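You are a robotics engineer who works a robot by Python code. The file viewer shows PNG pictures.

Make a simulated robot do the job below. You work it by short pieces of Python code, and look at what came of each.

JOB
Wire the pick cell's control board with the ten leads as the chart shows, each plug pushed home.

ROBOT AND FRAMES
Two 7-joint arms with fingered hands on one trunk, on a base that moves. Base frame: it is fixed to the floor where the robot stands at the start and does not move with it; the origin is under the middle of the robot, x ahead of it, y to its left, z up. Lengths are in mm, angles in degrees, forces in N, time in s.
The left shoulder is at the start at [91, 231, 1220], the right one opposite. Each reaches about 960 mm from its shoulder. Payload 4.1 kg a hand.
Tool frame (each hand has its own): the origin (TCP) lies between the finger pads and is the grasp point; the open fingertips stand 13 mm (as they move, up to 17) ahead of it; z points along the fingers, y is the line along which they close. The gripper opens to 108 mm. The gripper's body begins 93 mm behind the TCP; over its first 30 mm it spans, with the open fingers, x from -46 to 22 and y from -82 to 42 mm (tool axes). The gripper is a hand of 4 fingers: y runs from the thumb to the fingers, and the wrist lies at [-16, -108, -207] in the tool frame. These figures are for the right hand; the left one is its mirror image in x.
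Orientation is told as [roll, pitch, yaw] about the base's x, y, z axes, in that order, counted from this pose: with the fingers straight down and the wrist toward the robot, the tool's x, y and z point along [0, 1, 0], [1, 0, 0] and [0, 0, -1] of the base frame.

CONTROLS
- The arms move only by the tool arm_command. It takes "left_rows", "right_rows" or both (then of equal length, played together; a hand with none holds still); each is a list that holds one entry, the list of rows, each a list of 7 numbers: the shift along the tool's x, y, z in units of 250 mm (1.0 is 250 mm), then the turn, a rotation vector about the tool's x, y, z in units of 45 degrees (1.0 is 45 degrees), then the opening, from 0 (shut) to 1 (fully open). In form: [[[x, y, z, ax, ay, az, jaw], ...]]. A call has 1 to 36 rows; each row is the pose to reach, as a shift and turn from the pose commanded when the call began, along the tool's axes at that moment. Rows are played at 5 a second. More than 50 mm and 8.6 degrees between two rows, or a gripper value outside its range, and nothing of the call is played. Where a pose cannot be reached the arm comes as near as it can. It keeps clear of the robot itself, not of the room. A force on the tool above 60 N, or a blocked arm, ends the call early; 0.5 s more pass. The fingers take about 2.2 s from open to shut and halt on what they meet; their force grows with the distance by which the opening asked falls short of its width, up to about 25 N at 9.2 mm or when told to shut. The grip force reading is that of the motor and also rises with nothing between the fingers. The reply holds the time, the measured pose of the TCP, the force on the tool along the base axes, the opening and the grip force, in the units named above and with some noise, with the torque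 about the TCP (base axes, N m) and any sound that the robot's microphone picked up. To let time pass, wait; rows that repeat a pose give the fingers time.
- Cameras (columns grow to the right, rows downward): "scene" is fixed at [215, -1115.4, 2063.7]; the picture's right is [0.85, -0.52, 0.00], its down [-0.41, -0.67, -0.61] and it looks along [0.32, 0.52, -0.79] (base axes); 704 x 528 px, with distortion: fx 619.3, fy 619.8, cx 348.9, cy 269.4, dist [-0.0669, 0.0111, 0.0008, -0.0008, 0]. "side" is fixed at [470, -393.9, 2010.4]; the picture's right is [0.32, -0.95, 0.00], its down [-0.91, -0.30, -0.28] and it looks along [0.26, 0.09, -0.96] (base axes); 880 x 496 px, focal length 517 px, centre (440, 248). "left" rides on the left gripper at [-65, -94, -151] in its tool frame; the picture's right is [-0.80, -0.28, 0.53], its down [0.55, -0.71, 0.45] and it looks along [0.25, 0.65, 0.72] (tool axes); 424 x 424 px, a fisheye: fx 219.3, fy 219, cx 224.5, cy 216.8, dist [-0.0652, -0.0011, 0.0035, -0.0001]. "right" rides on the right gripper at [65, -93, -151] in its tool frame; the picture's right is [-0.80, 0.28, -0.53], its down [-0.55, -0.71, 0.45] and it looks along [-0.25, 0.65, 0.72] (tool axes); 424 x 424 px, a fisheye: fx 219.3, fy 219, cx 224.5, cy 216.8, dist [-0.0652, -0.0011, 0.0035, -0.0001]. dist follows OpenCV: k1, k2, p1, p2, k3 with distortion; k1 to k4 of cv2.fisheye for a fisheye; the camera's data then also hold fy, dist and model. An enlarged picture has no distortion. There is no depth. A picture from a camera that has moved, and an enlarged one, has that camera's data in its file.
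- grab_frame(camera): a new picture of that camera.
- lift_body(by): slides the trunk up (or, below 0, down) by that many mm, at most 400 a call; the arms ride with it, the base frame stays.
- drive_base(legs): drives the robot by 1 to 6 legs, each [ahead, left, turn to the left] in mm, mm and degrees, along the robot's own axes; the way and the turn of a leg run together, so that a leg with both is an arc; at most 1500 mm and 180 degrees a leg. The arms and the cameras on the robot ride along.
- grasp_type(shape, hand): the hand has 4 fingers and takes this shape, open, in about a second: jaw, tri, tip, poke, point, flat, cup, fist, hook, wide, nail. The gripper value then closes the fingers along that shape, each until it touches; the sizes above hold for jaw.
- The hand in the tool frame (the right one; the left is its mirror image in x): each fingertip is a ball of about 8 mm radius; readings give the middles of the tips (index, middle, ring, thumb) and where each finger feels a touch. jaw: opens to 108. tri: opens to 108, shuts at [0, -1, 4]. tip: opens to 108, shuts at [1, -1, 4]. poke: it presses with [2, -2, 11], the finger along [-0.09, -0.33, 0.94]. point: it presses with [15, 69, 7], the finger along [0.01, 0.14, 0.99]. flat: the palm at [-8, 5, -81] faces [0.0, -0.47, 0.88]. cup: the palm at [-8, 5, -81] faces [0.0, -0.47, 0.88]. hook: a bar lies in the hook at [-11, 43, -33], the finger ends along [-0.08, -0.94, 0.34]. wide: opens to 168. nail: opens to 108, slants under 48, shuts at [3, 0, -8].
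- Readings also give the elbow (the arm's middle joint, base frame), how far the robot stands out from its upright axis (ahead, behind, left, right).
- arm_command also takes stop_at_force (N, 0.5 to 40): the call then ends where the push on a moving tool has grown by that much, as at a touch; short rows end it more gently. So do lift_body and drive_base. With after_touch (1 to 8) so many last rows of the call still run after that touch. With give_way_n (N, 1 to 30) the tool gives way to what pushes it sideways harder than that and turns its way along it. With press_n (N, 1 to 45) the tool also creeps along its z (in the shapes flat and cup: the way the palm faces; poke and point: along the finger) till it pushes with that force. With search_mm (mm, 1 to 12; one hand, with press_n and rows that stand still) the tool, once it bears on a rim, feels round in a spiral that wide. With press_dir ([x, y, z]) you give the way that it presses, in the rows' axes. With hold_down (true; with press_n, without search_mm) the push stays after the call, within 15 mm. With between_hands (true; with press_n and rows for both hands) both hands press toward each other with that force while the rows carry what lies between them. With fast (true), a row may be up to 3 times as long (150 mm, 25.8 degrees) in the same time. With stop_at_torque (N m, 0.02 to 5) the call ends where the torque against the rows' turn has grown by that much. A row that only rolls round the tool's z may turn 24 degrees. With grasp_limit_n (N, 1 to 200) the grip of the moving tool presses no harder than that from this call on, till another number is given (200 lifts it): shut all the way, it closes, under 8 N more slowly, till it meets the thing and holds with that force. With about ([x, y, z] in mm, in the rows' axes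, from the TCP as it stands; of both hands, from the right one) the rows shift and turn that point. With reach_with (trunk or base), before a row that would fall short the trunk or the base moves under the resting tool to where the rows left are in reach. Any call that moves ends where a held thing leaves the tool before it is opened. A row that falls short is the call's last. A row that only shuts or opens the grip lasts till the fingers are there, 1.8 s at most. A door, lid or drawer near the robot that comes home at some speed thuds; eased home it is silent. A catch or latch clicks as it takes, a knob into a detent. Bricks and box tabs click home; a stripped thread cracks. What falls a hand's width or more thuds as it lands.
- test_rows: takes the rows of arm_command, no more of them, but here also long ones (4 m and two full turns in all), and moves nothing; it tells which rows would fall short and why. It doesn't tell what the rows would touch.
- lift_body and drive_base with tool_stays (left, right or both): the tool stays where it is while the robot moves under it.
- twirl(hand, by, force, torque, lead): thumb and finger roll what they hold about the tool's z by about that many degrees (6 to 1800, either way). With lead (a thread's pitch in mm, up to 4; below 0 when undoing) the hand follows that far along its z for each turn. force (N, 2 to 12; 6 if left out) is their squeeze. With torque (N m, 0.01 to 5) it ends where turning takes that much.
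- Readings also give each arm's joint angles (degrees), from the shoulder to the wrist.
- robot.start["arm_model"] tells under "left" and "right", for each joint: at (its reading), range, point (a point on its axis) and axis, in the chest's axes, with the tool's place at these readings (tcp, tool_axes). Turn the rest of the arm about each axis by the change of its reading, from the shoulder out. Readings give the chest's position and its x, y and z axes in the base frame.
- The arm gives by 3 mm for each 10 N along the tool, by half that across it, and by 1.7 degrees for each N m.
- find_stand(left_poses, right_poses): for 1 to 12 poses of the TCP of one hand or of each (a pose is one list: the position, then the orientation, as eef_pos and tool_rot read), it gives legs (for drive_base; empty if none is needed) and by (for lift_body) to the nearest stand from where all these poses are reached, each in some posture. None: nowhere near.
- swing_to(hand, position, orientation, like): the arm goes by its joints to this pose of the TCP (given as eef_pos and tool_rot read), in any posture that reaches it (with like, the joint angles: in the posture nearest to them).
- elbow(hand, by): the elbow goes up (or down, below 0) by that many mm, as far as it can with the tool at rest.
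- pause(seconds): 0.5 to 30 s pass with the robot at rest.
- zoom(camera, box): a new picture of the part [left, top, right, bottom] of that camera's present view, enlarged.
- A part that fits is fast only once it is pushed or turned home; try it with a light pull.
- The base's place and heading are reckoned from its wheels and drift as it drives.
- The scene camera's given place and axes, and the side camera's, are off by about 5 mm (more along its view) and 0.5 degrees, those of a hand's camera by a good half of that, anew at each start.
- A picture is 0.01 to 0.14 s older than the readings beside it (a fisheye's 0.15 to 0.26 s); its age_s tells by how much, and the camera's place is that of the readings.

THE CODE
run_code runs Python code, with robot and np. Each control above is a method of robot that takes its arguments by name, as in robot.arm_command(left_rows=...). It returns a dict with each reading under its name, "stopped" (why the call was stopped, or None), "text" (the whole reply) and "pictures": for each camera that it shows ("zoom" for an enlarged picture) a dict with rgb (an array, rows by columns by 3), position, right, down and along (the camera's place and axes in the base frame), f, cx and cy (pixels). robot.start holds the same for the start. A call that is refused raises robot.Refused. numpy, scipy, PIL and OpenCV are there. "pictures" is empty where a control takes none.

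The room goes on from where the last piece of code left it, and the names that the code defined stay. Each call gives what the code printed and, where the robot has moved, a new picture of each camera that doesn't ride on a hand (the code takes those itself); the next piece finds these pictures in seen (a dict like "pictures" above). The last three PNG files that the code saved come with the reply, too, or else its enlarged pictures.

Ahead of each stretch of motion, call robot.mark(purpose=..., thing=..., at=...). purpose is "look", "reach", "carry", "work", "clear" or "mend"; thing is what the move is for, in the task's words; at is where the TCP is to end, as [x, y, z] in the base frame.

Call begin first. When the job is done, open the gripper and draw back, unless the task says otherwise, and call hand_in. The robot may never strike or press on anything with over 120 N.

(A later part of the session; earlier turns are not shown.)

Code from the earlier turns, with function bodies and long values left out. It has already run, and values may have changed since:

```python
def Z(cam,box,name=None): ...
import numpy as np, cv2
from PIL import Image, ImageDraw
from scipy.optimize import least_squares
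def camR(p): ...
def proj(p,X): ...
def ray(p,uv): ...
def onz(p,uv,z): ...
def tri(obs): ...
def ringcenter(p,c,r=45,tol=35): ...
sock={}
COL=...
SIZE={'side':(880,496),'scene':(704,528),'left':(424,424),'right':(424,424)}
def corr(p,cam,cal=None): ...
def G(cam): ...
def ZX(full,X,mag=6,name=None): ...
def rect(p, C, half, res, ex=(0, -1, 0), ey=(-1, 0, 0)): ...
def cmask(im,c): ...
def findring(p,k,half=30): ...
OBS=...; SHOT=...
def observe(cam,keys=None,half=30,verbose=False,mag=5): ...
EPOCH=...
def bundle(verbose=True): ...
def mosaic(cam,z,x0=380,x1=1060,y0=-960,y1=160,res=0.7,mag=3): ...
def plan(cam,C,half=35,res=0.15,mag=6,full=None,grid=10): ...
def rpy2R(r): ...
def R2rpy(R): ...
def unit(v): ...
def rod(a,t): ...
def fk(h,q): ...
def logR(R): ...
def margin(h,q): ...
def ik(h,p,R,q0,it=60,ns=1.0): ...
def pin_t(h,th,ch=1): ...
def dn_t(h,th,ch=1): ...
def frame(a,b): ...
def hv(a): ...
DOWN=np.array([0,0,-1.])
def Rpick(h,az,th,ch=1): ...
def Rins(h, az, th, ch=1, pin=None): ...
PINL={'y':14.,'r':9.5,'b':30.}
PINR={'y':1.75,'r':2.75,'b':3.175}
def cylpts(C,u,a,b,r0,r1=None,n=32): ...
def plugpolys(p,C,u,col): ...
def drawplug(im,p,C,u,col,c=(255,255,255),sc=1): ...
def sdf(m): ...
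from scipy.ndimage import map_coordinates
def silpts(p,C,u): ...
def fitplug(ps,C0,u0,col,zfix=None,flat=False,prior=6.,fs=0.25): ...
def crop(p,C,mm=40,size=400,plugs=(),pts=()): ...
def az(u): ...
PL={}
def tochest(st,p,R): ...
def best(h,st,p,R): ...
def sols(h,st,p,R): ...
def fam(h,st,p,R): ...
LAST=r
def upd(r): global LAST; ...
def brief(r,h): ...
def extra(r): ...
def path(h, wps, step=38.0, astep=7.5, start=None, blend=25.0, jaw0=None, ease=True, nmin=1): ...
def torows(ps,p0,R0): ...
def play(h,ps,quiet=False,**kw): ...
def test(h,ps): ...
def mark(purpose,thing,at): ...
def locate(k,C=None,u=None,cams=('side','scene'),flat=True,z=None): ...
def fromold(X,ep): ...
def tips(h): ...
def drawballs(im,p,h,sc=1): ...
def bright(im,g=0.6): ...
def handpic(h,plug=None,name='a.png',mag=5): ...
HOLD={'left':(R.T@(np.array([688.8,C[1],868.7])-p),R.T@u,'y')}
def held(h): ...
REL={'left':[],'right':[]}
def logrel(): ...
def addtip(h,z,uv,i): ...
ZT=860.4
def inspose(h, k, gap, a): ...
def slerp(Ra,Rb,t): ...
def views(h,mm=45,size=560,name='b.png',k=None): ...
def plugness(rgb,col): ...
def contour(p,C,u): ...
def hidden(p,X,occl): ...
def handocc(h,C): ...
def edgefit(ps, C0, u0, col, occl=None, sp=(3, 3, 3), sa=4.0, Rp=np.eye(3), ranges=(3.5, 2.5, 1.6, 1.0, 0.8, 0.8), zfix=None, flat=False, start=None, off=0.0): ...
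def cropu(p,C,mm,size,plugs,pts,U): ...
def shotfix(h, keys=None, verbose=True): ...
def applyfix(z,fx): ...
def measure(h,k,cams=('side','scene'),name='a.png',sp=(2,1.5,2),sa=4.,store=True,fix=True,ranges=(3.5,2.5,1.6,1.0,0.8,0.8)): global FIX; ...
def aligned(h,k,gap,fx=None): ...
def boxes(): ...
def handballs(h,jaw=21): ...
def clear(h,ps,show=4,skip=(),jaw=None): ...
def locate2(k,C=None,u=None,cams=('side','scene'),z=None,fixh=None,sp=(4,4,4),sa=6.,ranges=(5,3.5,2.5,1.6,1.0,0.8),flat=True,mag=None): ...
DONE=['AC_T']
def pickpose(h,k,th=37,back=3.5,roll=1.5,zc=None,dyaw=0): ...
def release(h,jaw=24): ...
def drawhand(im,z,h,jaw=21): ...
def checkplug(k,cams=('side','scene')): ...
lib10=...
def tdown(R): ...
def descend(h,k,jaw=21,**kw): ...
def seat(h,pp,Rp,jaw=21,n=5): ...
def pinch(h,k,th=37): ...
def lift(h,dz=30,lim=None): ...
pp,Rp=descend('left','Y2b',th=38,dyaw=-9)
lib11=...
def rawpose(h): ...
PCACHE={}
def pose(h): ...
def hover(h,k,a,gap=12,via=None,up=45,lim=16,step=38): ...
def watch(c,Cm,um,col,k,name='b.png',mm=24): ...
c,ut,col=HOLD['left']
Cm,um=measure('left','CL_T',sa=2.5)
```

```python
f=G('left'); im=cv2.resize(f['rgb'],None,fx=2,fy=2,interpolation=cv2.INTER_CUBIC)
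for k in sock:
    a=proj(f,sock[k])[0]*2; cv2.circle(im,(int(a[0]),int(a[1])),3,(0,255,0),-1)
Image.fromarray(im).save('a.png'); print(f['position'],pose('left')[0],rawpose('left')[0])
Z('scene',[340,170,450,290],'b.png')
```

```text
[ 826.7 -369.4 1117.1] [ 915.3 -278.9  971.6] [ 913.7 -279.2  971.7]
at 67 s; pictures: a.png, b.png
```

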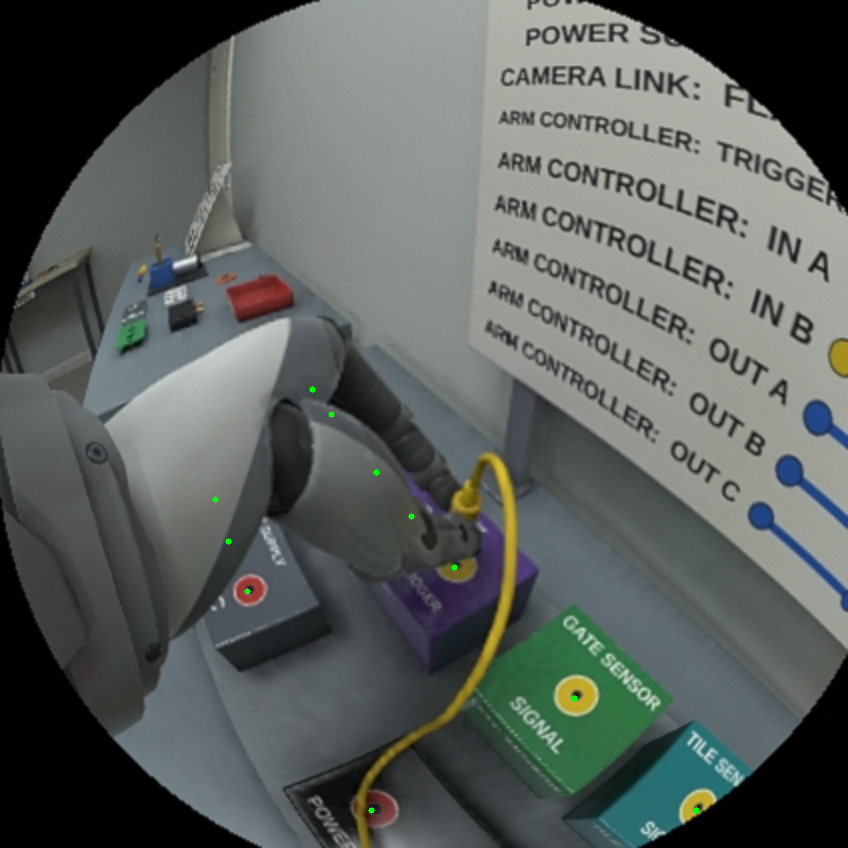

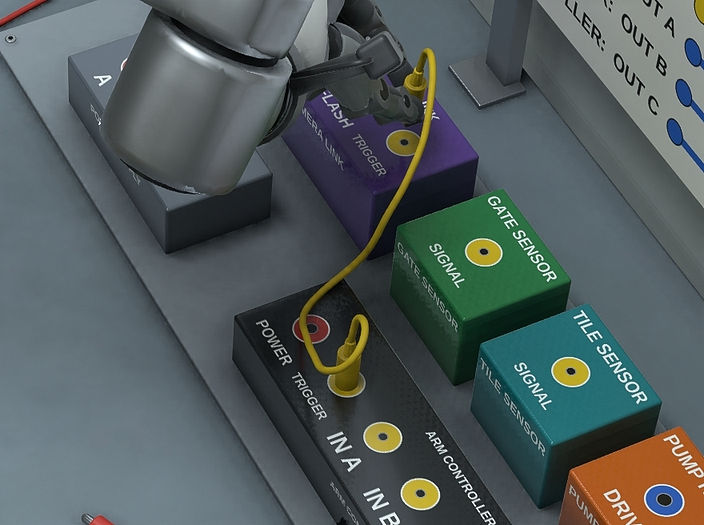

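```python
lib12 = r'''
def findring(p,k,half=30):
    res=0.2; im,X=rect(p,sock[k],half,res); m=cmask(im,COL[k]).astype(np.uint8)
    m=cv2.morphologyEx(m,cv2.MORPH_OPEN,np.ones((3,3),np.uint8))
    e=(m>0)&(cv2.erode(m,np.ones((3,3),np.uint8))==0)
    if e.sum()<80: return None
    sm=cv2.GaussianBlur(m.astype(np.float32),(0,0),2); gy,gx=np.gradient(sm); ys,xs=np.nonzero(e); g=np.c_[gx[ys,xs],gy[ys,xs]]; g/=np.linalg.norm(g,axis=1)[:,None]+1e-9; P=np.c_[xs,ys].astype(float)
    r0=(9.4 if k.startswith('LD') else 8.8)/res; V=P+g*r0; acc=np.zeros(m.shape,np.float32); ok=(V>=0).all(1)&(V<m.shape[0]-1).all(1)
    np.add.at(acc,(np.int32(V[ok,1]+.5),np.int32(V[ok,0]+.5)),1); acc=cv2.GaussianBlur(acc,(0,0),2.5); c=np.array(np.unravel_index(acc.argmax(),acc.shape)[::-1],float); r=r0
    for tol in(4,2.5,1.6,1.3):
        d=np.linalg.norm(P-c,axis=1); inl=(np.abs(d-r)<tol)&(((c-P)*g).sum(1)/(d+1e-9)>0.85)
        if inl.sum()<60: return None
        s=least_squares(lambda x:np.r_[np.linalg.norm(P[inl]-x[:2],axis=1)-x[2],(x[2]-r0)*2],np.r_[c,r]).x; c,r=s[:2],s[2]
    a=np.arctan2(*(P[inl]-c).T); cov=len(set(np.int32((a+np.pi)/(2*np.pi)*36)))/36
    if cov<0.6 or not 8<r*res<10: return None
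    return sock[k]+(c[0]*res-half)*np.array([0,-1,0])+(c[1]*res-half)*np.array([-1,0,0]),r*res,cov
def observe(cam,keys=None,half=20,verbose=False,mag=None):
    full=G(cam); SHOT[0]+=1; W,H=SIZE[cam]; out={}
    for k in (keys or sock):
        if k in DONE: continue
        u,v=proj(full,sock[k])[0]
        if not(8<u<W-8 and 8<v<H-8): continue
        d=sock[k]-full['position']; dist=np.linalg.norm(d)
        if cam in('left','right') and (d@full['along']/dist<0.45 or -d[2]/dist<0.3): continue
        try: p=ZX(full,sock[k],mag or float(np.clip(dist/50,4,14)))
        except robot.Refused: continue
        f=findring(p,k,half)
        if f is None or np.linalg.norm(f[0]-sock[k])>9: continue
        dc=camR(p)@(f[0]-p['position']); dc/=np.linalg.norm(dc)
        OBS.append(dict(cam=cam,k=k,raw=p['raw'],dc=dc,shot=SHOT[0],epoch=EPOCH[0])); out[k]=f[0]-sock[k]
    return out
def pinmeas(p,C,u,col,occl,rg,zmin):
    # sideways offsets of the bare pin (matched pair of edges) at two stations
    lab=cv2.GaussianBlur(cv2.cvtColor(p['rgb'],cv2.COLOR_RGB2LAB).astype(np.float32),(0,0),0.8); v=unit(C-p['position']); n=unit(np.cross(u,v)); r=PINR[col]; out=[]
    sinv=np.linalg.norm(np.cross(u,v)); s0=13+(6.5*(u@v)/sinv if u@v>0 else 0)+0.8; s1=13+PINL[col]-r*0.9
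    ss=np.arange(s0,s1,0.4)
    if len(ss): ss=ss[(~hidden(p,C+ss[:,None]*u,[(a,b+1.5) for a,b in occl]))&((C+ss[:,None]*u)[:,2]>zmin+0.5)]
    if len(ss)<5: return out
    for part in np.array_split(ss,max(1,int(len(ss)*0.4//5))):
        ts=np.arange(-rg-r-1,rg+r+1.01,0.1); X=C+part[:,None,None]*u+ts[None,:,None]*n; q=(proj(p,X.reshape(-1,3))-0.5).reshape(len(part),len(ts),2)
        I=np.stack([map_coordinates(lab[...,c],[q[...,1],q[...,0]],order=1,mode='nearest') for c in range(3)],-1)
        g=np.linalg.norm(I[:,6:]-I[:,:-6],axis=2); g=np.sqrt(g).mean(0)**2; tg=ts[3:-3]; k=int(round(r/0.1))
        sc=np.sqrt(g[:-2*k]*g[2*k:]); tc=tg[k:-k]; j=np.argmax(sc*np.exp(-0.5*(tc/(rg*1.3))**2))
        if 0<j<len(tc)-1 and sc[j]>3.0 and sc[j]>1.35*np.median(sc): out.append((part.mean(),n,tc[j]))
    return out
def edgefit(ps,C0,u0,col,occl=None,sp=(3,3,3),sa=4.,Rp=np.eye(3),ranges=(3.5,2.5,1.6,1.0,0.8,0.8),zfix=None,flat=False,pin=False,zmin=0):
    C0=np.array(C0,float); u0=unit(u0); F=frame(u0,[0,0,1.] if abs(u0[2])<0.9 else [1.,0,0]); x=np.zeros(5)
    PN=[plugness(p['rgb'],col) for p in ps]
    def up(x): return C0+x[:3],unit(u0+F[:,1]*x[3]/57.3+F[:,2]*x[4]/57.3)
    for ir,rg in enumerate(ranges):
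        C,u=up(x); A=[];b=[];used=[];W=[];npin=[]; oc=occl(C) if occl else []
        for p,pn in zip(ps,PN):
            X,a,nn,s=contour(p,C,u); ok=~hidden(p,X,oc)
            sc=np.linalg.norm(proj(p,X+p['right']*0.1)-a,axis=1).mean()/0.1
            ts=np.arange(-rg-0.8,rg+0.81,0.1); tt=np.c_[-nn[:,1],nn[:,0]]
            def samp(o):
                q=a[:,None]+nn[:,None]*ts[None,:,None]*sc+tt[:,None]*o*sc-0.5; return map_coordinates(pn,[q[...,1],q[...,0]],order=1,mode='nearest')
            pa,pb,pc=samp(-0.7),samp(0),samp(0.7); prof=(pa+pb+pc)/3
            g=prof[:,:-10]-prof[:,10:]; tg=ts[5:-5]; lev=max(np.percentile(prof[:,:len(ts)//2].max(1),80),0.14); U=[]
            for i in np.where(ok)[0]:
                j=np.argmax(g[i]*np.exp(-0.5*(tg/(rg*1.0))**2)); lo=max(j-4,0); j=lo+np.argmax(g[i,lo:j+5])
                if j<2 or j>len(tg)-3 or g[i,j]<0.3*lev or prof[i,j]<0.55*lev: continue
                def cen(pr):
                    d=np.clip(pr[i,max(j-1,0):j+11][:-1]-pr[i,max(j-1,0):j+11][1:],0,None)**2; t=ts[max(j-1,0):j+11]; return ((t[:-1]+0.05)*d).sum()/(d.sum()+1e-12)
                e=cen(prof)
                if abs(cen(pa)-cen(pc))>0.55: continue
                J=(proj(p,X[i]+np.eye(3)*0.1)-a[i])@nn[i]/0.1/sc
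                A.append(np.r_[J,J@F[:,1]*s[i]/57.3,J@F[:,2]*s[i]/57.3]); b.append(e); W.append(1.); U.append(a[i]+nn[i]*e*sc)
            if pin and ir>=2:
                m=pinmeas(p,C,u,col,oc,max(rg*1.2,1.3),zmin); npin.append(len(m))
                for s1,n,t in m:
                    A.append(np.r_[n,n@F[:,1]*s1/57.3,n@F[:,2]*s1/57.3]); b.append(t); W.append(2.5)
                    U+=list(proj(p,np.array([C+s1*u+n*(t+PINR[col]),C+s1*u+n*(t-PINR[col])])))
            used.append(np.array(U).reshape(-1,2))
        A=np.array(A).reshape(-1,5); b=np.array(b); W=np.array(W); Pm=np.zeros((5,5)); Pm[:3,:3]=np.diag(1/np.array(sp,float))@Rp.T; Pm[3,3]=Pm[4,4]=1/sa
        Ap=[Pm]; bp=[-Pm@x]
        if zfix is not None: Ap.append(np.array([[0,0,10.,0,0]])); bp.append(np.array([(zfix-C[2])*10]))
        if flat: Ap.append(np.array([[0,0,0,F[2,1],F[2,2]]])*5); bp.append(np.array([-u[2]*57.3*5]))
        d=np.zeros(5); sg=max(0.2,rg*0.25)*np.where(W>1,2,1)
        for it in range(12):
            r=b-A@d; w=W/np.sqrt(1+(r/(sg*(3 if it<2 else 1)))**2)/0.45
            M=np.vstack([A*w[:,None]]+Ap); d=np.linalg.lstsq(M,np.concatenate([b*w]+bp),rcond=None)[0]
        x=x+d
    C,u=up(x); cov=np.linalg.inv(M.T@M); T=np.c_[np.eye(3),F[:,1]*(13+PINL[col])/57.3,F[:,2]*(13+PINL[col])/57.3]
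    return C,u,dict(n=[len(a) for a in used],pin=npin,rms=round(float(np.sqrt(np.median(r**2))) if len(r) else 9,2),tipsd=np.round(np.sqrt(np.diag(T@cov@T.T)),2).tolist()),used
OTHER={'left':'right','right':'left'}
def measure(h,k,cams=None,name='a.png',sp=(2,1.5,2),sa=3.,store=True,ranges=(3.5,2.5,1.6,1.2,1.0,0.8,0.8)):
    global FIX
    cams=cams or('side','scene',OTHER[h])
    fx=shotfix(h); FIX=fx; Rc,t,p=fx; R=Rc@pose(h)[1]; c,ut,col=HOLD[h]; C0=p+t+R@c; u0=R@ut
    ps=[applyfix(ZX(G(h),C0,5),fx)]
    for c in cams:
        f=G(c)
        if c in('side','scene'): ps.append(ZX(f,C0,6))
        else:
            d=C0-f['position']; dist=np.linalg.norm(d)
            if d@f['along']/dist<0.45: continue
            near=sorted([a for a in sock if a not in DONE],key=lambda a:np.linalg.norm(sock[a]-C0))[:8]
            ps.append(applyfix(ZX(f,C0+u0*(PINL[col]/2+3),float(np.clip(dist/45,4,15))),shotfix(c,near)))
    C,u,info,U=edgefit(ps,C0,u0,col,lambda C:handocc(h,C-R@ut*3.),sp=sp,sa=sa,Rp=R,ranges=ranges,pin=True,zmin=sock[k][2] if k else 0)
    tip=C+u*(13+PINL[col]); ct=R.T@(C-p-t); u2=R.T@u
    print('plug in tool',ct,'theta',round(np.degrees(np.arctan2(abs(u2[0]),u2[2])),1),'side',round(np.degrees(np.arcsin(u2[1])),1),info)
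    if k: print('tip - socket',tip-sock[k],'lean xy deg',np.degrees(u[:2]))
    if store: HOLD[h]=(ct,u2,col)
    mm=31+PINL[col]*0.4; ims=[bright(cropu(z,C+u*(PINL[col]*0.5+1),mm,440,[(C,u,col)],[sock[k]] if k else [],a),0.75) for z,a in zip(ps,U)]
    if name: Image.fromarray(np.hstack(ims)).save(name)
    return C,u
'''
open('/workdir/lib12.py','w').write(lib12); exec(lib12)
HOLD['left']=(np.array([-0.5,-1,7.]),unit([0.64,-0.11,0.76]),'y')
Cm,um=measure('left','CL_T',store=False)
```

```text
shot 4 shift [-2.  -0.4  0.6] rot [-0.05, -0.02, -0.0] res 0.11
shot 8 shift [-2.  -1.1 -0.1] rot [-0.03, 0.01, 0.07] res 0.15
plug in tool [-1.9 -3.5  6. ] theta 42.5 side -4.6 {'n': [26, 23, 23, 12], 'pin': [0, 0, 0, 1], 'rms': 0.18, 'tipsd': [0.69, 0.53, 0.29]}
tip - socket [-1.8 -0.  13.6] lean xy deg [-2.6  4.5]
at 67 s; pictures: a.png
```

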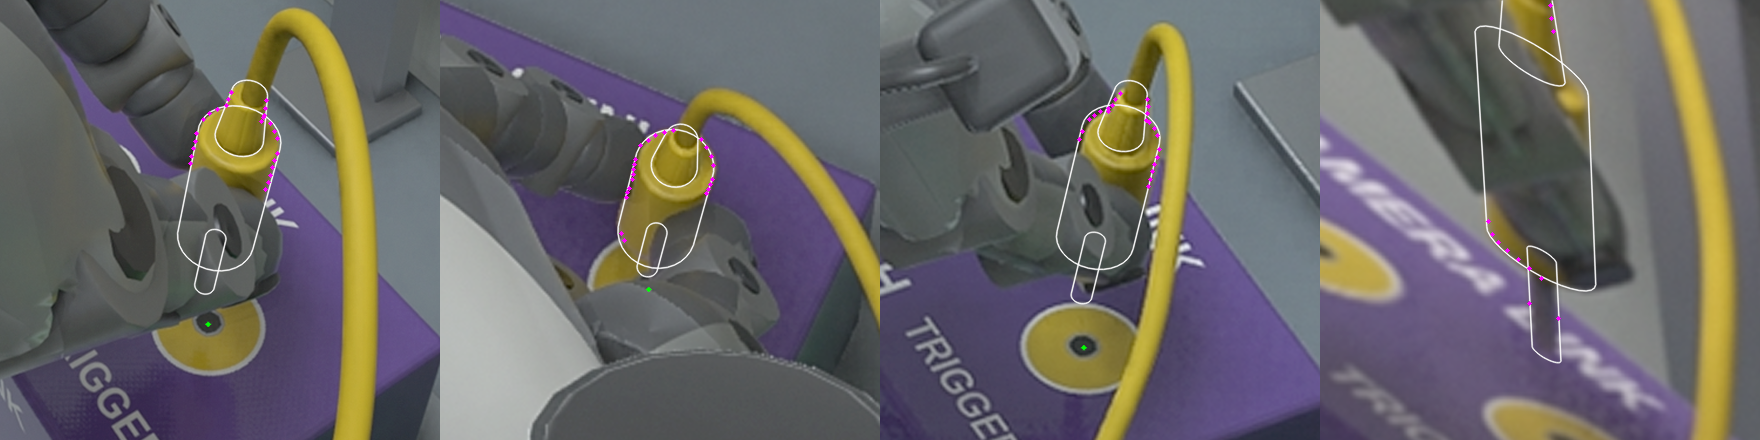

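```python
def align(h,k,gap=3.0,**kw):
    pa,Ra=aligned(h,k,gap); ps=path(h,[(pa,Ra,0)],step=6,astep=2.5); ps+=[ps[-1]]*2
    r=play(h,ps,quiet=True,**kw); brief(r,h); return measure(h,k,ranges=(2,1.5,1.2,1,.8,.8),sp=(1,1,1),sa=1.5)
Cm,um=measure('left','CL_T',name=None)
Cm,um=align('left','CL_T')
```

```text
shot 3 shift [-1.9 -0.3  0.4] rot [-0.04, -0.02, -0.01] res 0.06
shot 8 shift [-2.1 -1.1 -0.1] rot [-0.03, 0.0, 0.07] res 0.16
plug in tool [-1.8 -3.4  6.1] theta 42.3 side -4.4 {'n': [25, 20, 23, 12], 'pin': [0, 0, 0, 1], 'rms': 0.2, 'tipsd': [0.81, 0.64, 0.31]}
tip - socket [-1.6  0.1 13.3] lean xy deg [-2.4  4.5]
left t 68.2 pos [915.2, -277.4, 960.5] rot [-42.2, -4.3, 66.0] F [-0.2, -0.4, 0.1] T [0.0, 0.04, -0.02] open 4.5 grip 7.0 q [87, 44, -91, 76, -140, 73, -28]  
shot 1 shift [ 0.4 -0.4  0.2] rot [-0.02, -0.01, 0.02] res 0.0
shot 7 shift [-2.  -1.1  0.3] rot [-0.04, 0.05, 0.06] res 0.14
plug in tool [-2.  -3.2  5.8] theta 41.8 side -3.3 {'n': [25, 21, 18, 12], 'pin': [0, 0, 0, 1], 'rms': 0.21, 'tipsd': [0.68, 0.54, 0.34]}
tip - socket [1.6 0.2 3.6] lean xy deg [0.9 0.8]
at 68 s; pictures: scene, side, a.png
```

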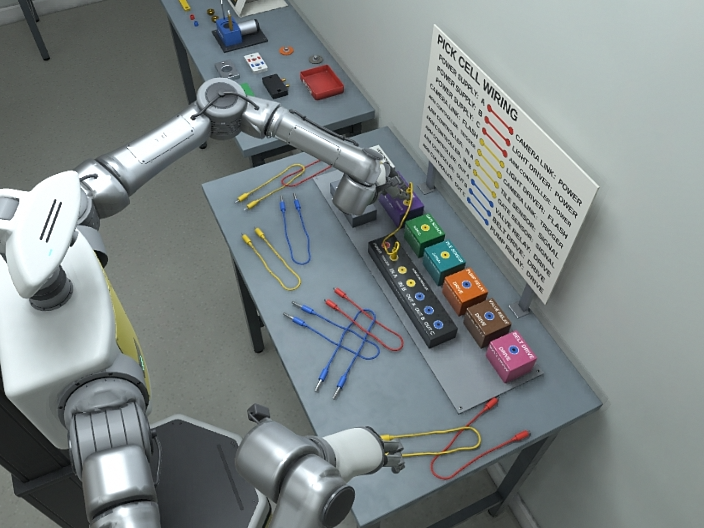

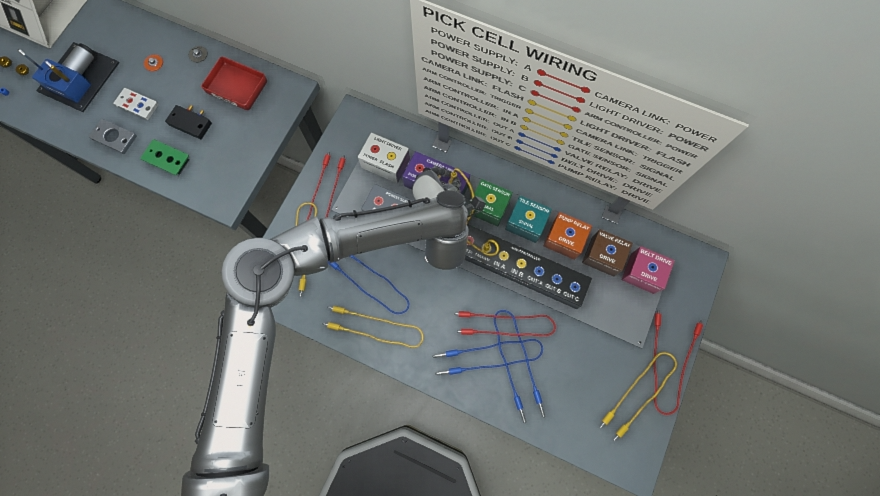

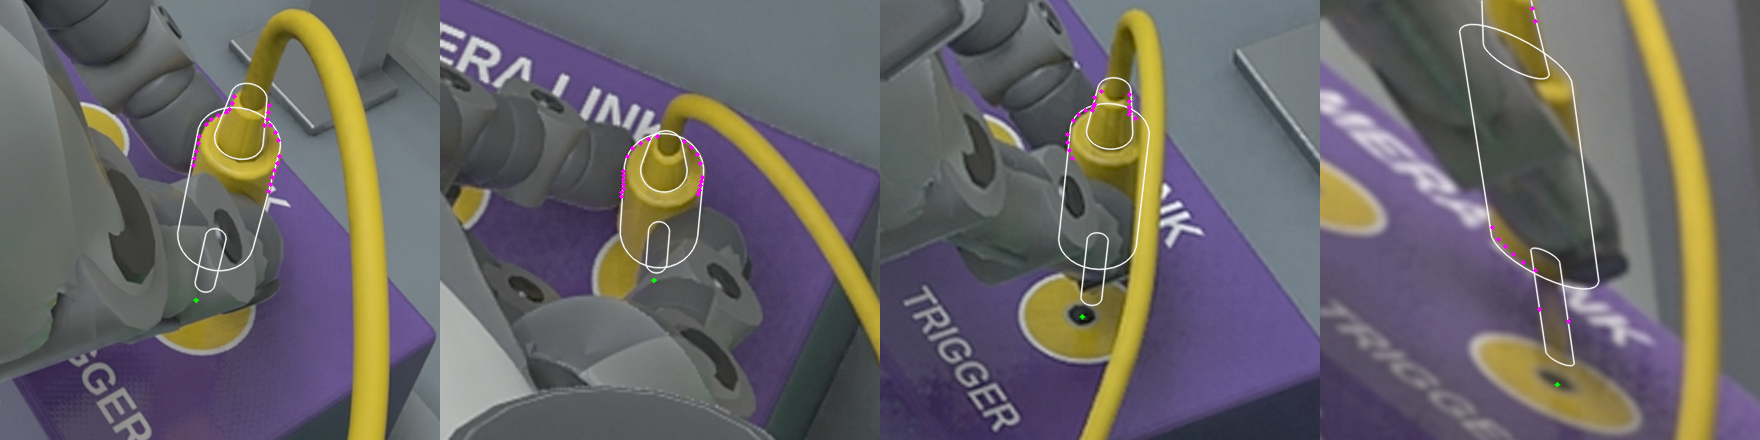

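```python
lib13 = r'''
def enter(h,k,Cm,um,gain=0.9,f=4.5,extra_=0):
    global P_H,GAP0
    col=HOLD[h][2]; tip=Cm+um*(13+PINL[col]); e=(sock[k]-tip)*[1,1,0]*gain; GAP0=tip[2]-sock[k][2]; p,R=pose(h); P_H=(p+rawpose(h)[0])/2
    st=1.5 if col!='b' else 2.5; tot=GAP0+PINL[col]-1+extra_
    ds=[0.5,1.3]+list(np.arange(2.5,min(GAP0+4,tot),1.3)); ds+=list(np.arange(ds[-1]+st,tot,st))
    r=play(h,[(p+e+[0,0,-d],R,0) for d in ds],quiet=True,stop_at_force=f); brief(r,h); depth(h,r); return r
def depth(h,r):
    d=P_H-(pose(h)[0]+rawpose(h)[0])/2; print(' depth by arm',round(d[2]-GAP0,1),'shift',-d[:2],'touch',r.get(h+'_touch'),'heard',r.get('heard'),'mean',r.get(h+'_mean force')); return d[2]-GAP0
def push(h,f=17,n=5,lim=25,side=None):
    p,R=pose(h); F=np.array(LAST[h+'_ft_force']); e=np.clip(F*[1,1,0]*0.25,-1,1) if side is None else np.array(side,float)
    r=play(h,[(p+e,R,0)]*n,quiet=True,press_n=f,press_dir=tdown(R),grasp_limit_n=lim); brief(r,h); depth(h,r); return r
'''
open('/workdir/lib13.py','w').write(lib13); exec(lib13)
mark('work','yellow lead plug into CAMERA LINK: TRIGGER',pose('left')[0]+[0,0,-17])
r=enter('left','CL_T',Cm,um,gain=0.8)
Cm,um=measure('left','CL_T',ranges=(2,1.5,1.2,1,.8,.8),sp=(1.5,1,1.5),sa=2,store=False)
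```

```text
left t 70.3 pos [914.8, -275.8, 956.6] rot [-42.2, -4.3, 66.0] F [0.0, -0.2, 0.7] T [0.01, 0.01, 0.01] open 5.0 grip 12.4 q [87, 44, -91, 76, -141, 73, -28] STOP stopped in row 8 (left hand): the force on the tool changed by as much as was asked; the commanded pose now lies on the row's line, as far along as the tool got
 depth by arm 0.3 shift [-1.  1.] touch [[-2.9, 4.5, 5.1], None, None, [-3.6, -6.4, 4.7]] heard None mean None
shot 1 shift [0.2 0.2 0.1] rot [-0.0, -0.0, 0.01] res 0.0
shot 6 shift [-1.4 -0.5  0.5] rot [-0.09, 0.1, 0.07] res 0.19
plug in tool [-2.8 -3.8  5.9] theta 42.4 side -2.4 {'n': [26, 21, 17, 6], 'pin': [0, 0, 0, 1], 'rms': 0.1, 'tipsd': [0.86, 0.67, 0.39]}
tip - socket [0.1 0.7 0. ] lean xy deg [0.8 1.7]
at 70 s; pictures: scene, side, a.png
```

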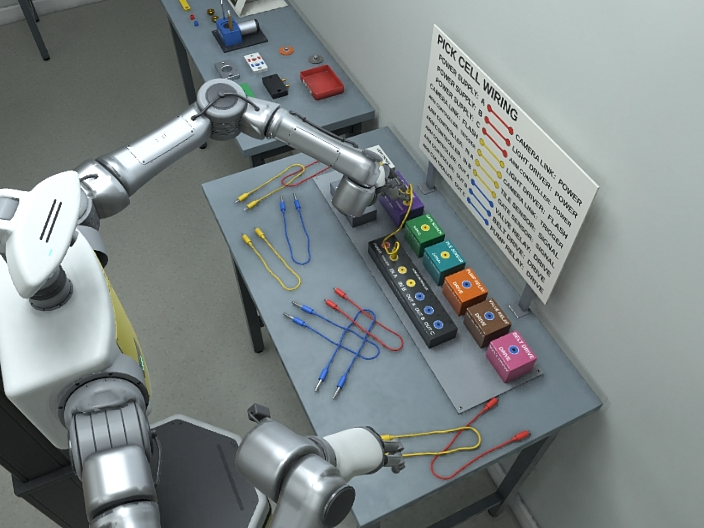

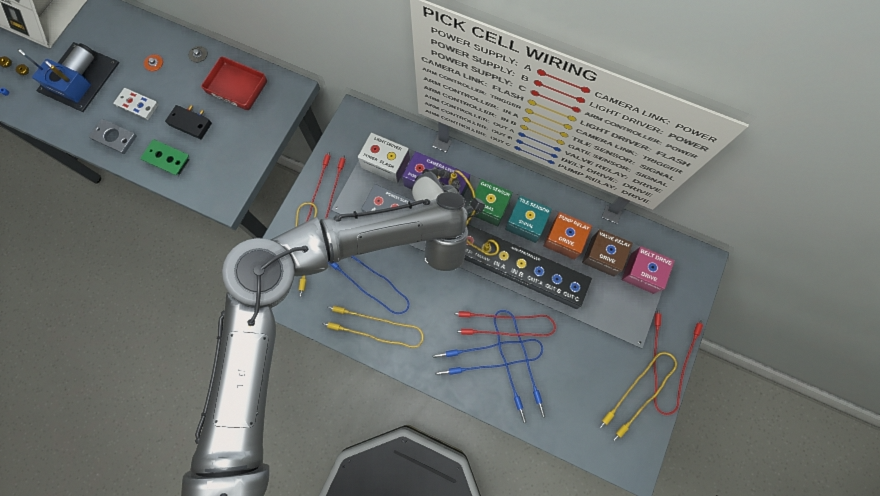

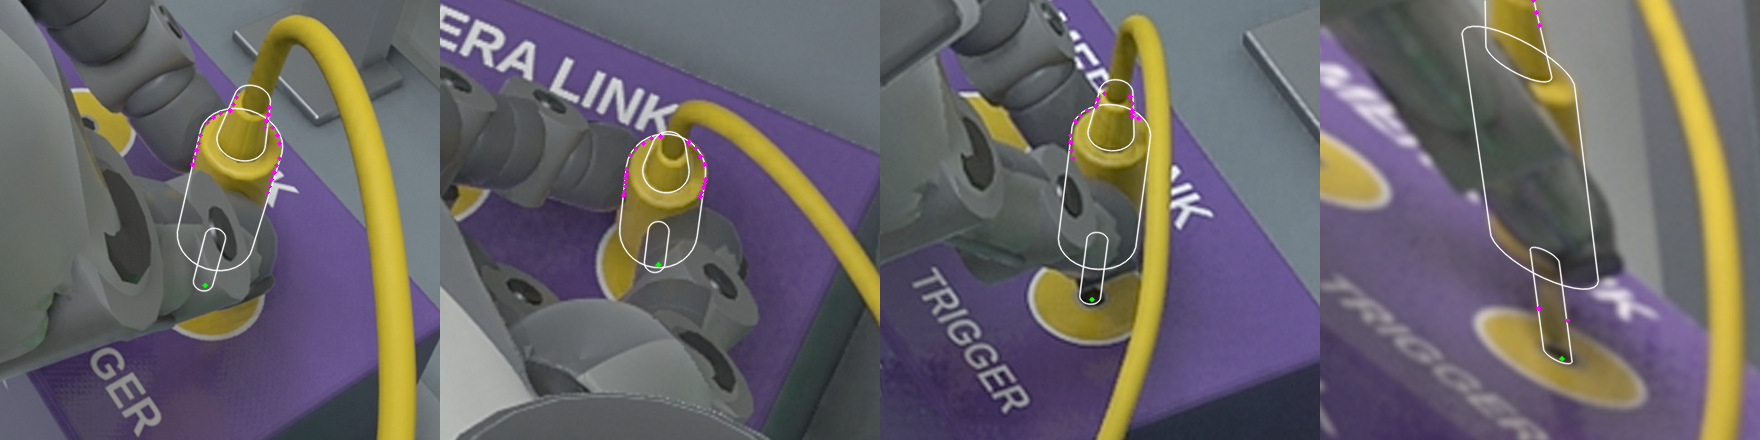

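```python
def closeup(k,cams,name='b.png',mm=11):
    ims=[]
    for c in cams:
        f=G(c); S=sock[k]; z=ZX(f,S+[0,0,2],6 if c in('side','scene') else float(np.clip(np.linalg.norm(S-f['position'])/30,5,20)))
        if c in('left','right'): z=applyfix(z,shotfix(c,None,False))
        im=bright(crop(z,S+[0,0,2],mm,600,[],[S+d for d in([0,0,0],[4,0,0],[5,0,0],[6,0,0],[0,4,0],[0,6,0])]),0.7); ims.append(im)
    Image.fromarray(np.hstack(ims)).save(name)
closeup('CL_T',('scene','right','side'))
```

```text
at 70 s; pictures: b.png
```

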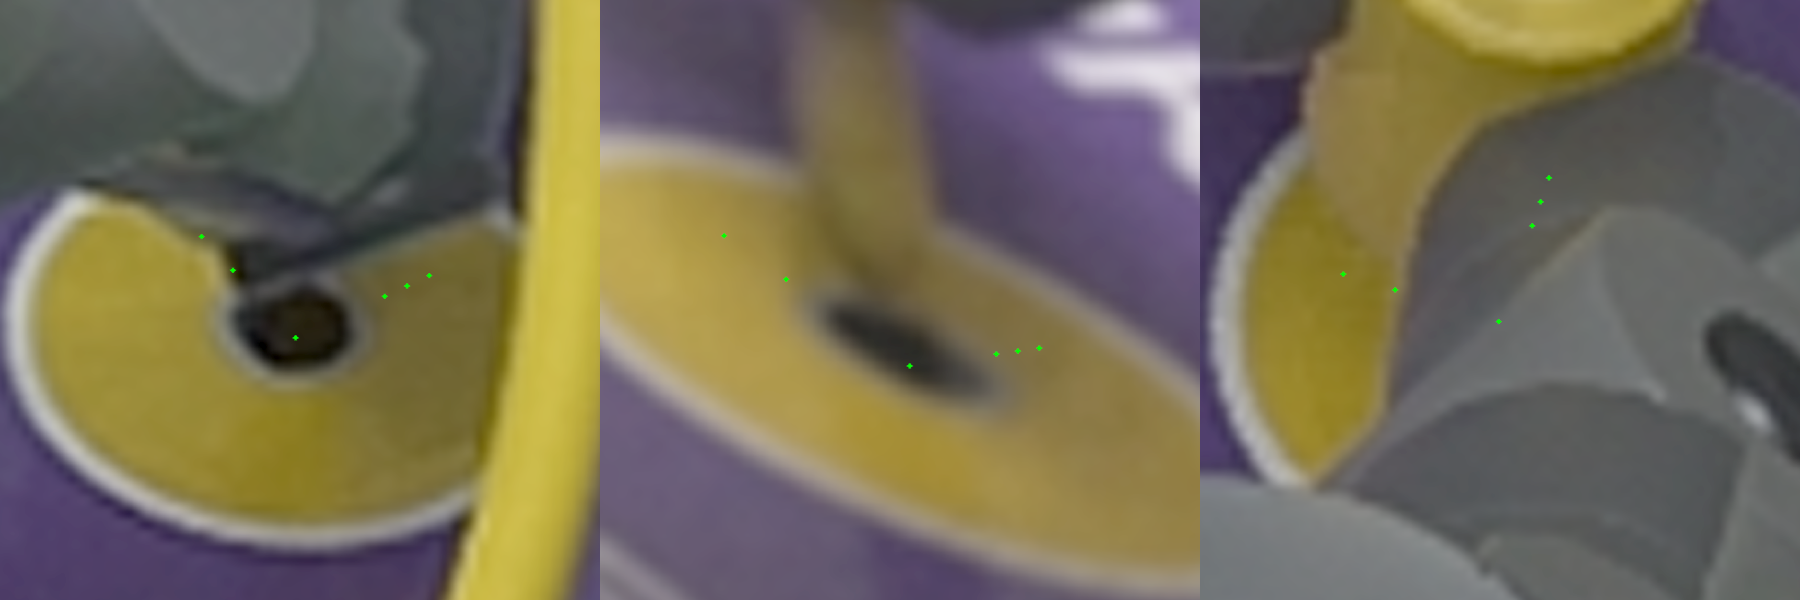

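```python
def settip(h,k,Cm,um,off):
    col=HOLD[h][2]; top=Cm-13*um; tip=sock[k]+np.array(off,float); u=unit(tip-top); C=top+13*u
    Rc,t,p=FIX; R=Rc@pose(h)[1]; HOLD[h]=(R.T@(C-p-t),R.T@u,col); print('lean',np.degrees(u[:2]),'side',np.degrees(np.arcsin(HOLD[h][1][1]))); return C,u
def reenter(h,k,f=4.5):
    global P_H,GAP0
    col=HOLD[h][2]; p,R=pose(h); pa,Ra=aligned(h,k,1.5); P_H=pa+(rawpose(h)[0]-p)/2; GAP0=1.5
    rows=[(p+[0,0,1.5],R,0),((p+pa)/2+[0,0,1],slerp(R,Ra,.5),0),(pa,Ra,0),(pa,Ra,0)]+[(pa+[0,0,-d],Ra,0) for d in np.arange(1.3,PINL[col]+1,1.4 if col!='b' else 1.8)]
    r=play(h,rows,quiet=True,stop_at_force=f); brief(r,h); depth(h,r); return r
Cm,um=settip('left','CL_T',Cm,um,[1.3,2.6,0])
r=reenter('left','CL_T')
closeup('CL_T',('scene','right','side'))
```

```text
lean [2.5 4.4] side 0.7766970104364805
left t 73.8 pos [913.4, -276.9, 949.5] rot [-41.9, 0.7, 66.0] F [-1.6, -0.8, 0.4] T [-0.01, 0.03, 0.0] open 5.9 grip 16.2 q [85, 45, -89, 75, -137, 70, -29] STOP stopped in row 14 (left hand): the force on the tool changed by as much as was asked; the commanded pose now lies on the row's line, as far along as the tool got
 depth by arm 7.0 shift [-0.7  0.2] touch [[-4.9, 4.5, 5.0], None, None, [-3.0, -5.4, 4.8]] heard None mean None
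at 74 s; pictures: scene, side, b.png
```

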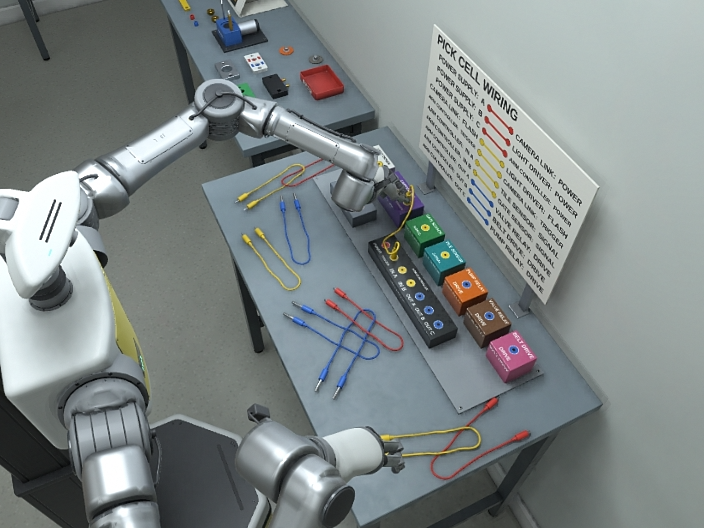

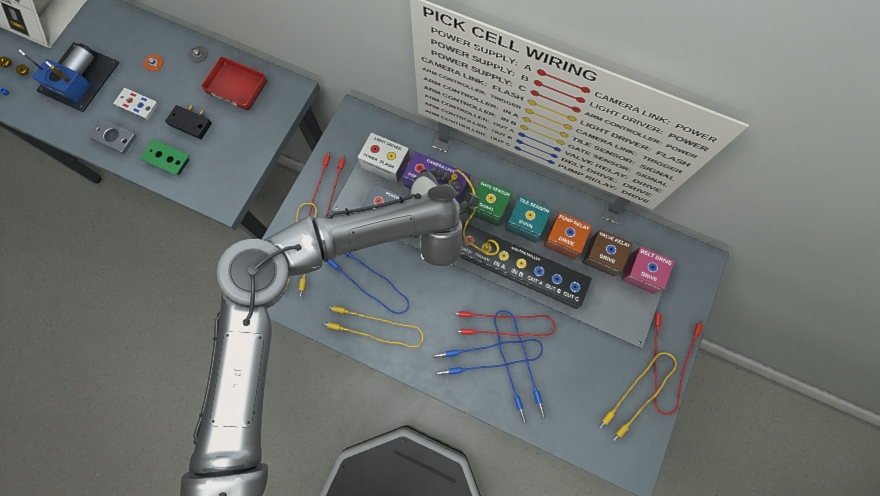

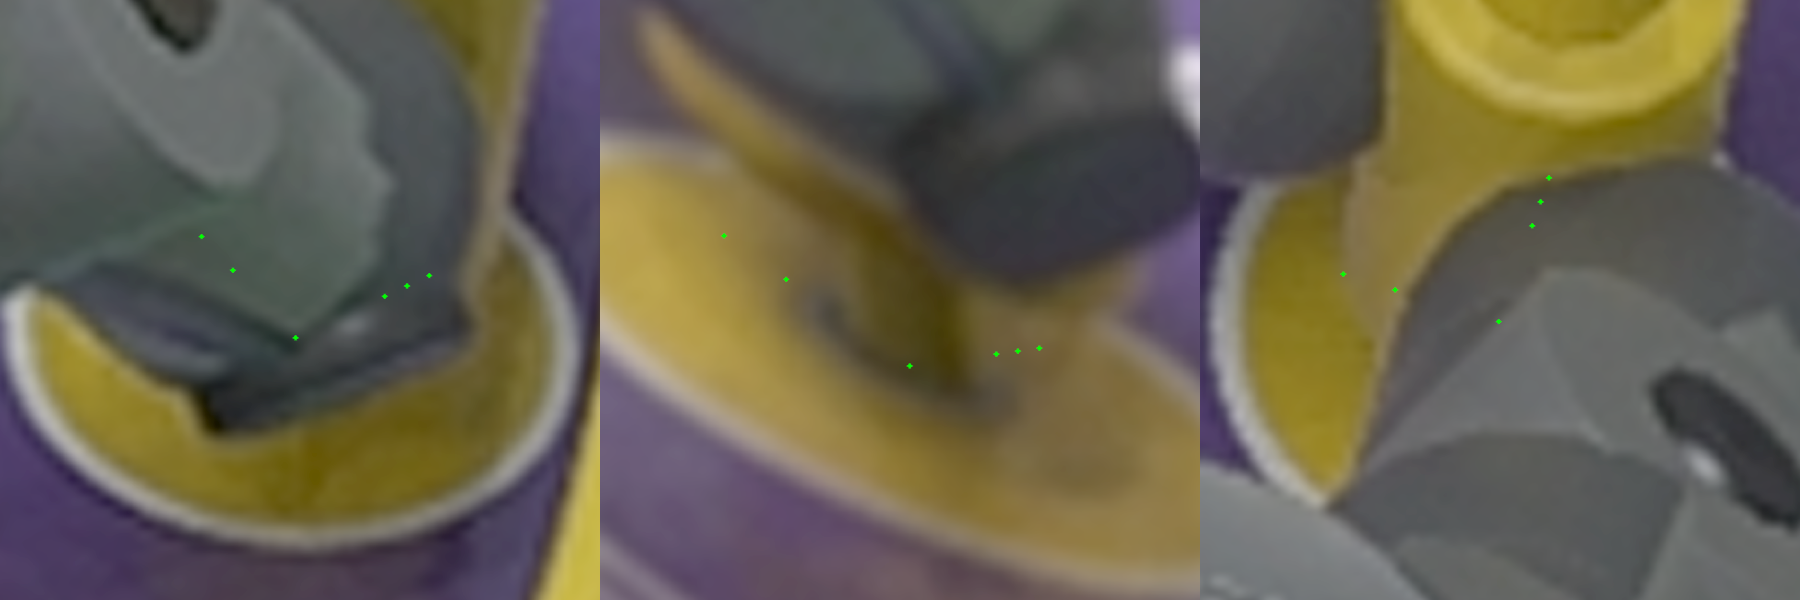

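```python
r=push('left',17,6)
Cm,um=measure('left','CL_T',ranges=(3,2,1.5,1.2,1,.8),sp=(2,1,2),sa=1,store=False)
```

```text
left t 75.5 pos [909.8, -274.6, 937.3] rot [-41.9, 0.6, 66.1] F [-10.1, 3.9, 13.4] T [-0.04, -0.07, -0.06] open 5.1 grip 5.1 q [84, 44, -90, 74, -138, 70, -28]  
 depth by arm 19.5 shift [-4.6  1.7] touch [[1.7, 4.4, 8.1], None, None, [-3.8, -2.6, 5.5]] heard None mean [-10.22, 3.37, 7.48]
shot 1 shift [-0.1 -0.1 -0. ] rot [0.0, 0.0, -0.0] res 0.0
shot 4 shift [-0.3 -1.2 -0.2] rot [0.05, -0.01, 0.13] res 0.06
plug in tool [-3.3 -3.3  6.3] theta 42.0 side 0.8 {'n': [0, 6, 0, 0], 'pin': [0, 0, 0, 0], 'rms': 0.08, 'tipsd': [1.46, 0.79, 2.0]}
tip - socket [ -4.    1.4 -20.1] lean xy deg [-0.   0.3]
at 75 s; pictures: scene, side, a.png
```

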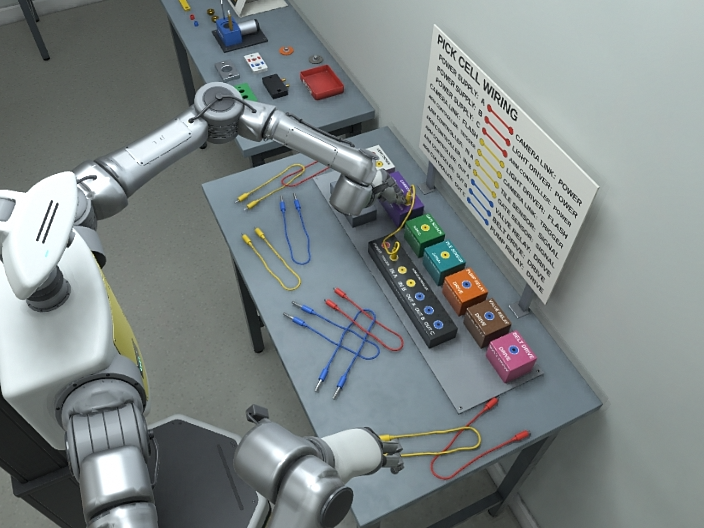

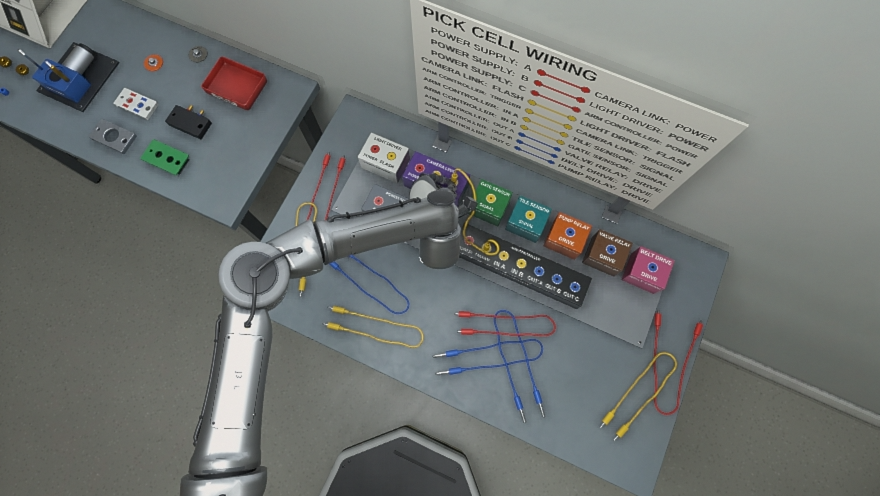

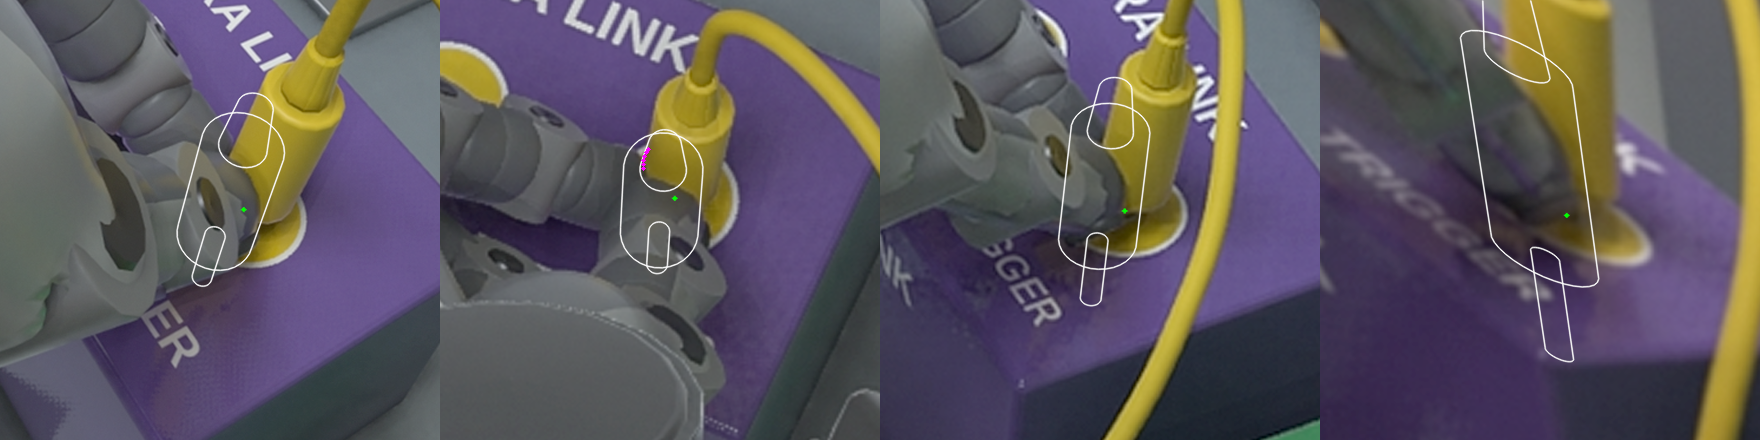

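```python
p,R=pose('left'); fw=unit(R[:,2]*[1,1,0]); k='CL_T'
tgt=sock[k]+[0,0,22.5]+fw*0.5-R@np.array([0.3,-0.5,4.2]); print(tgt-p)
mark('mend','yellow lead plug in CAMERA LINK: TRIGGER',tgt)
e=tgt-p-fw*2
r=play('left',[(p+[0,0,2]-fw*1.5,R,22),(p+[0,0,5]-fw*1.5,R,22),(p+e*[.3,.3,.8],R,22),(p+e*[.8,.8,1],R,22)]+[(p+e+[0,0,2],R,22)]*3)
def standing(h,k,cams=('side','scene'),name='a.png',z0=17):
    # a plug that stands in socket k: its height, and its place in the tool frame
    global FIX
    fx=shotfix(h,verbose=False); FIX=fx; col=COL[k]; C0=sock[k]+[0,0,z0]; p,R=pose(h)
    ps=[applyfix(ZX(G(h),C0,5),fx)]+[ZX(G(c),C0,6) for c in cams]
    C,u,info,U=edgefit(ps,C0,DOWN,col,None,sp=(.7,.7,4),sa=1,ranges=(4,3,2,1.4,1,.8))
    R=fx[0]@R; c=R.T@(C-p-fx[1]); f=np.array(LAST[h+'_fingertips']); m=(f[0]+f[3])/2; d=R@(c-m); fw=unit(R[:,2]*[1,1,0])
    print('gap under shoulder',round(C[2]-13-sock[k][2],1),'off',(C-sock[k])[:2],'| plug from pinch: forward',round(d@fw,1),'side',round(d@R[:,1],1),'up',round(d[2],1),info['n'])
    ims=[]
    for z,a in zip(ps,U): ims.append(bright(cropu(z,C,34,500,[(C,u,col)],[],a),0.75))
    Image.fromarray(np.hstack(ims)).save(name); return C,d
C,d=standing('left',k); _=handpic('left',name='b.png')
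```

```text
[ 7.  -5.8 16.4]
left t 77.0 pos [919.3, -281.9, 949.3] rot [-41.5, 0.7, 66.1] F [-0.3, 0.2, -0.2] T [0.03, 0.03, 0.01] open 22.7 grip 0.0 q [86, 44, -89, 73, -137, 70, -30]  
  > left_mean force: [0.0, -0.11, -0.01]
  > right_mean force: [0.19, 0.35, -0.25]
  > left joints allow a turn about the tool's z of: [40.0, -250.0]
gap under shoulder 6.3 off [ 0.3 -0.6] | plug from pinch: forward -2.0 side -0.7 up 0.7 [41, 30, 32]
at 77 s; pictures: scene, side, a.png, b.png
```

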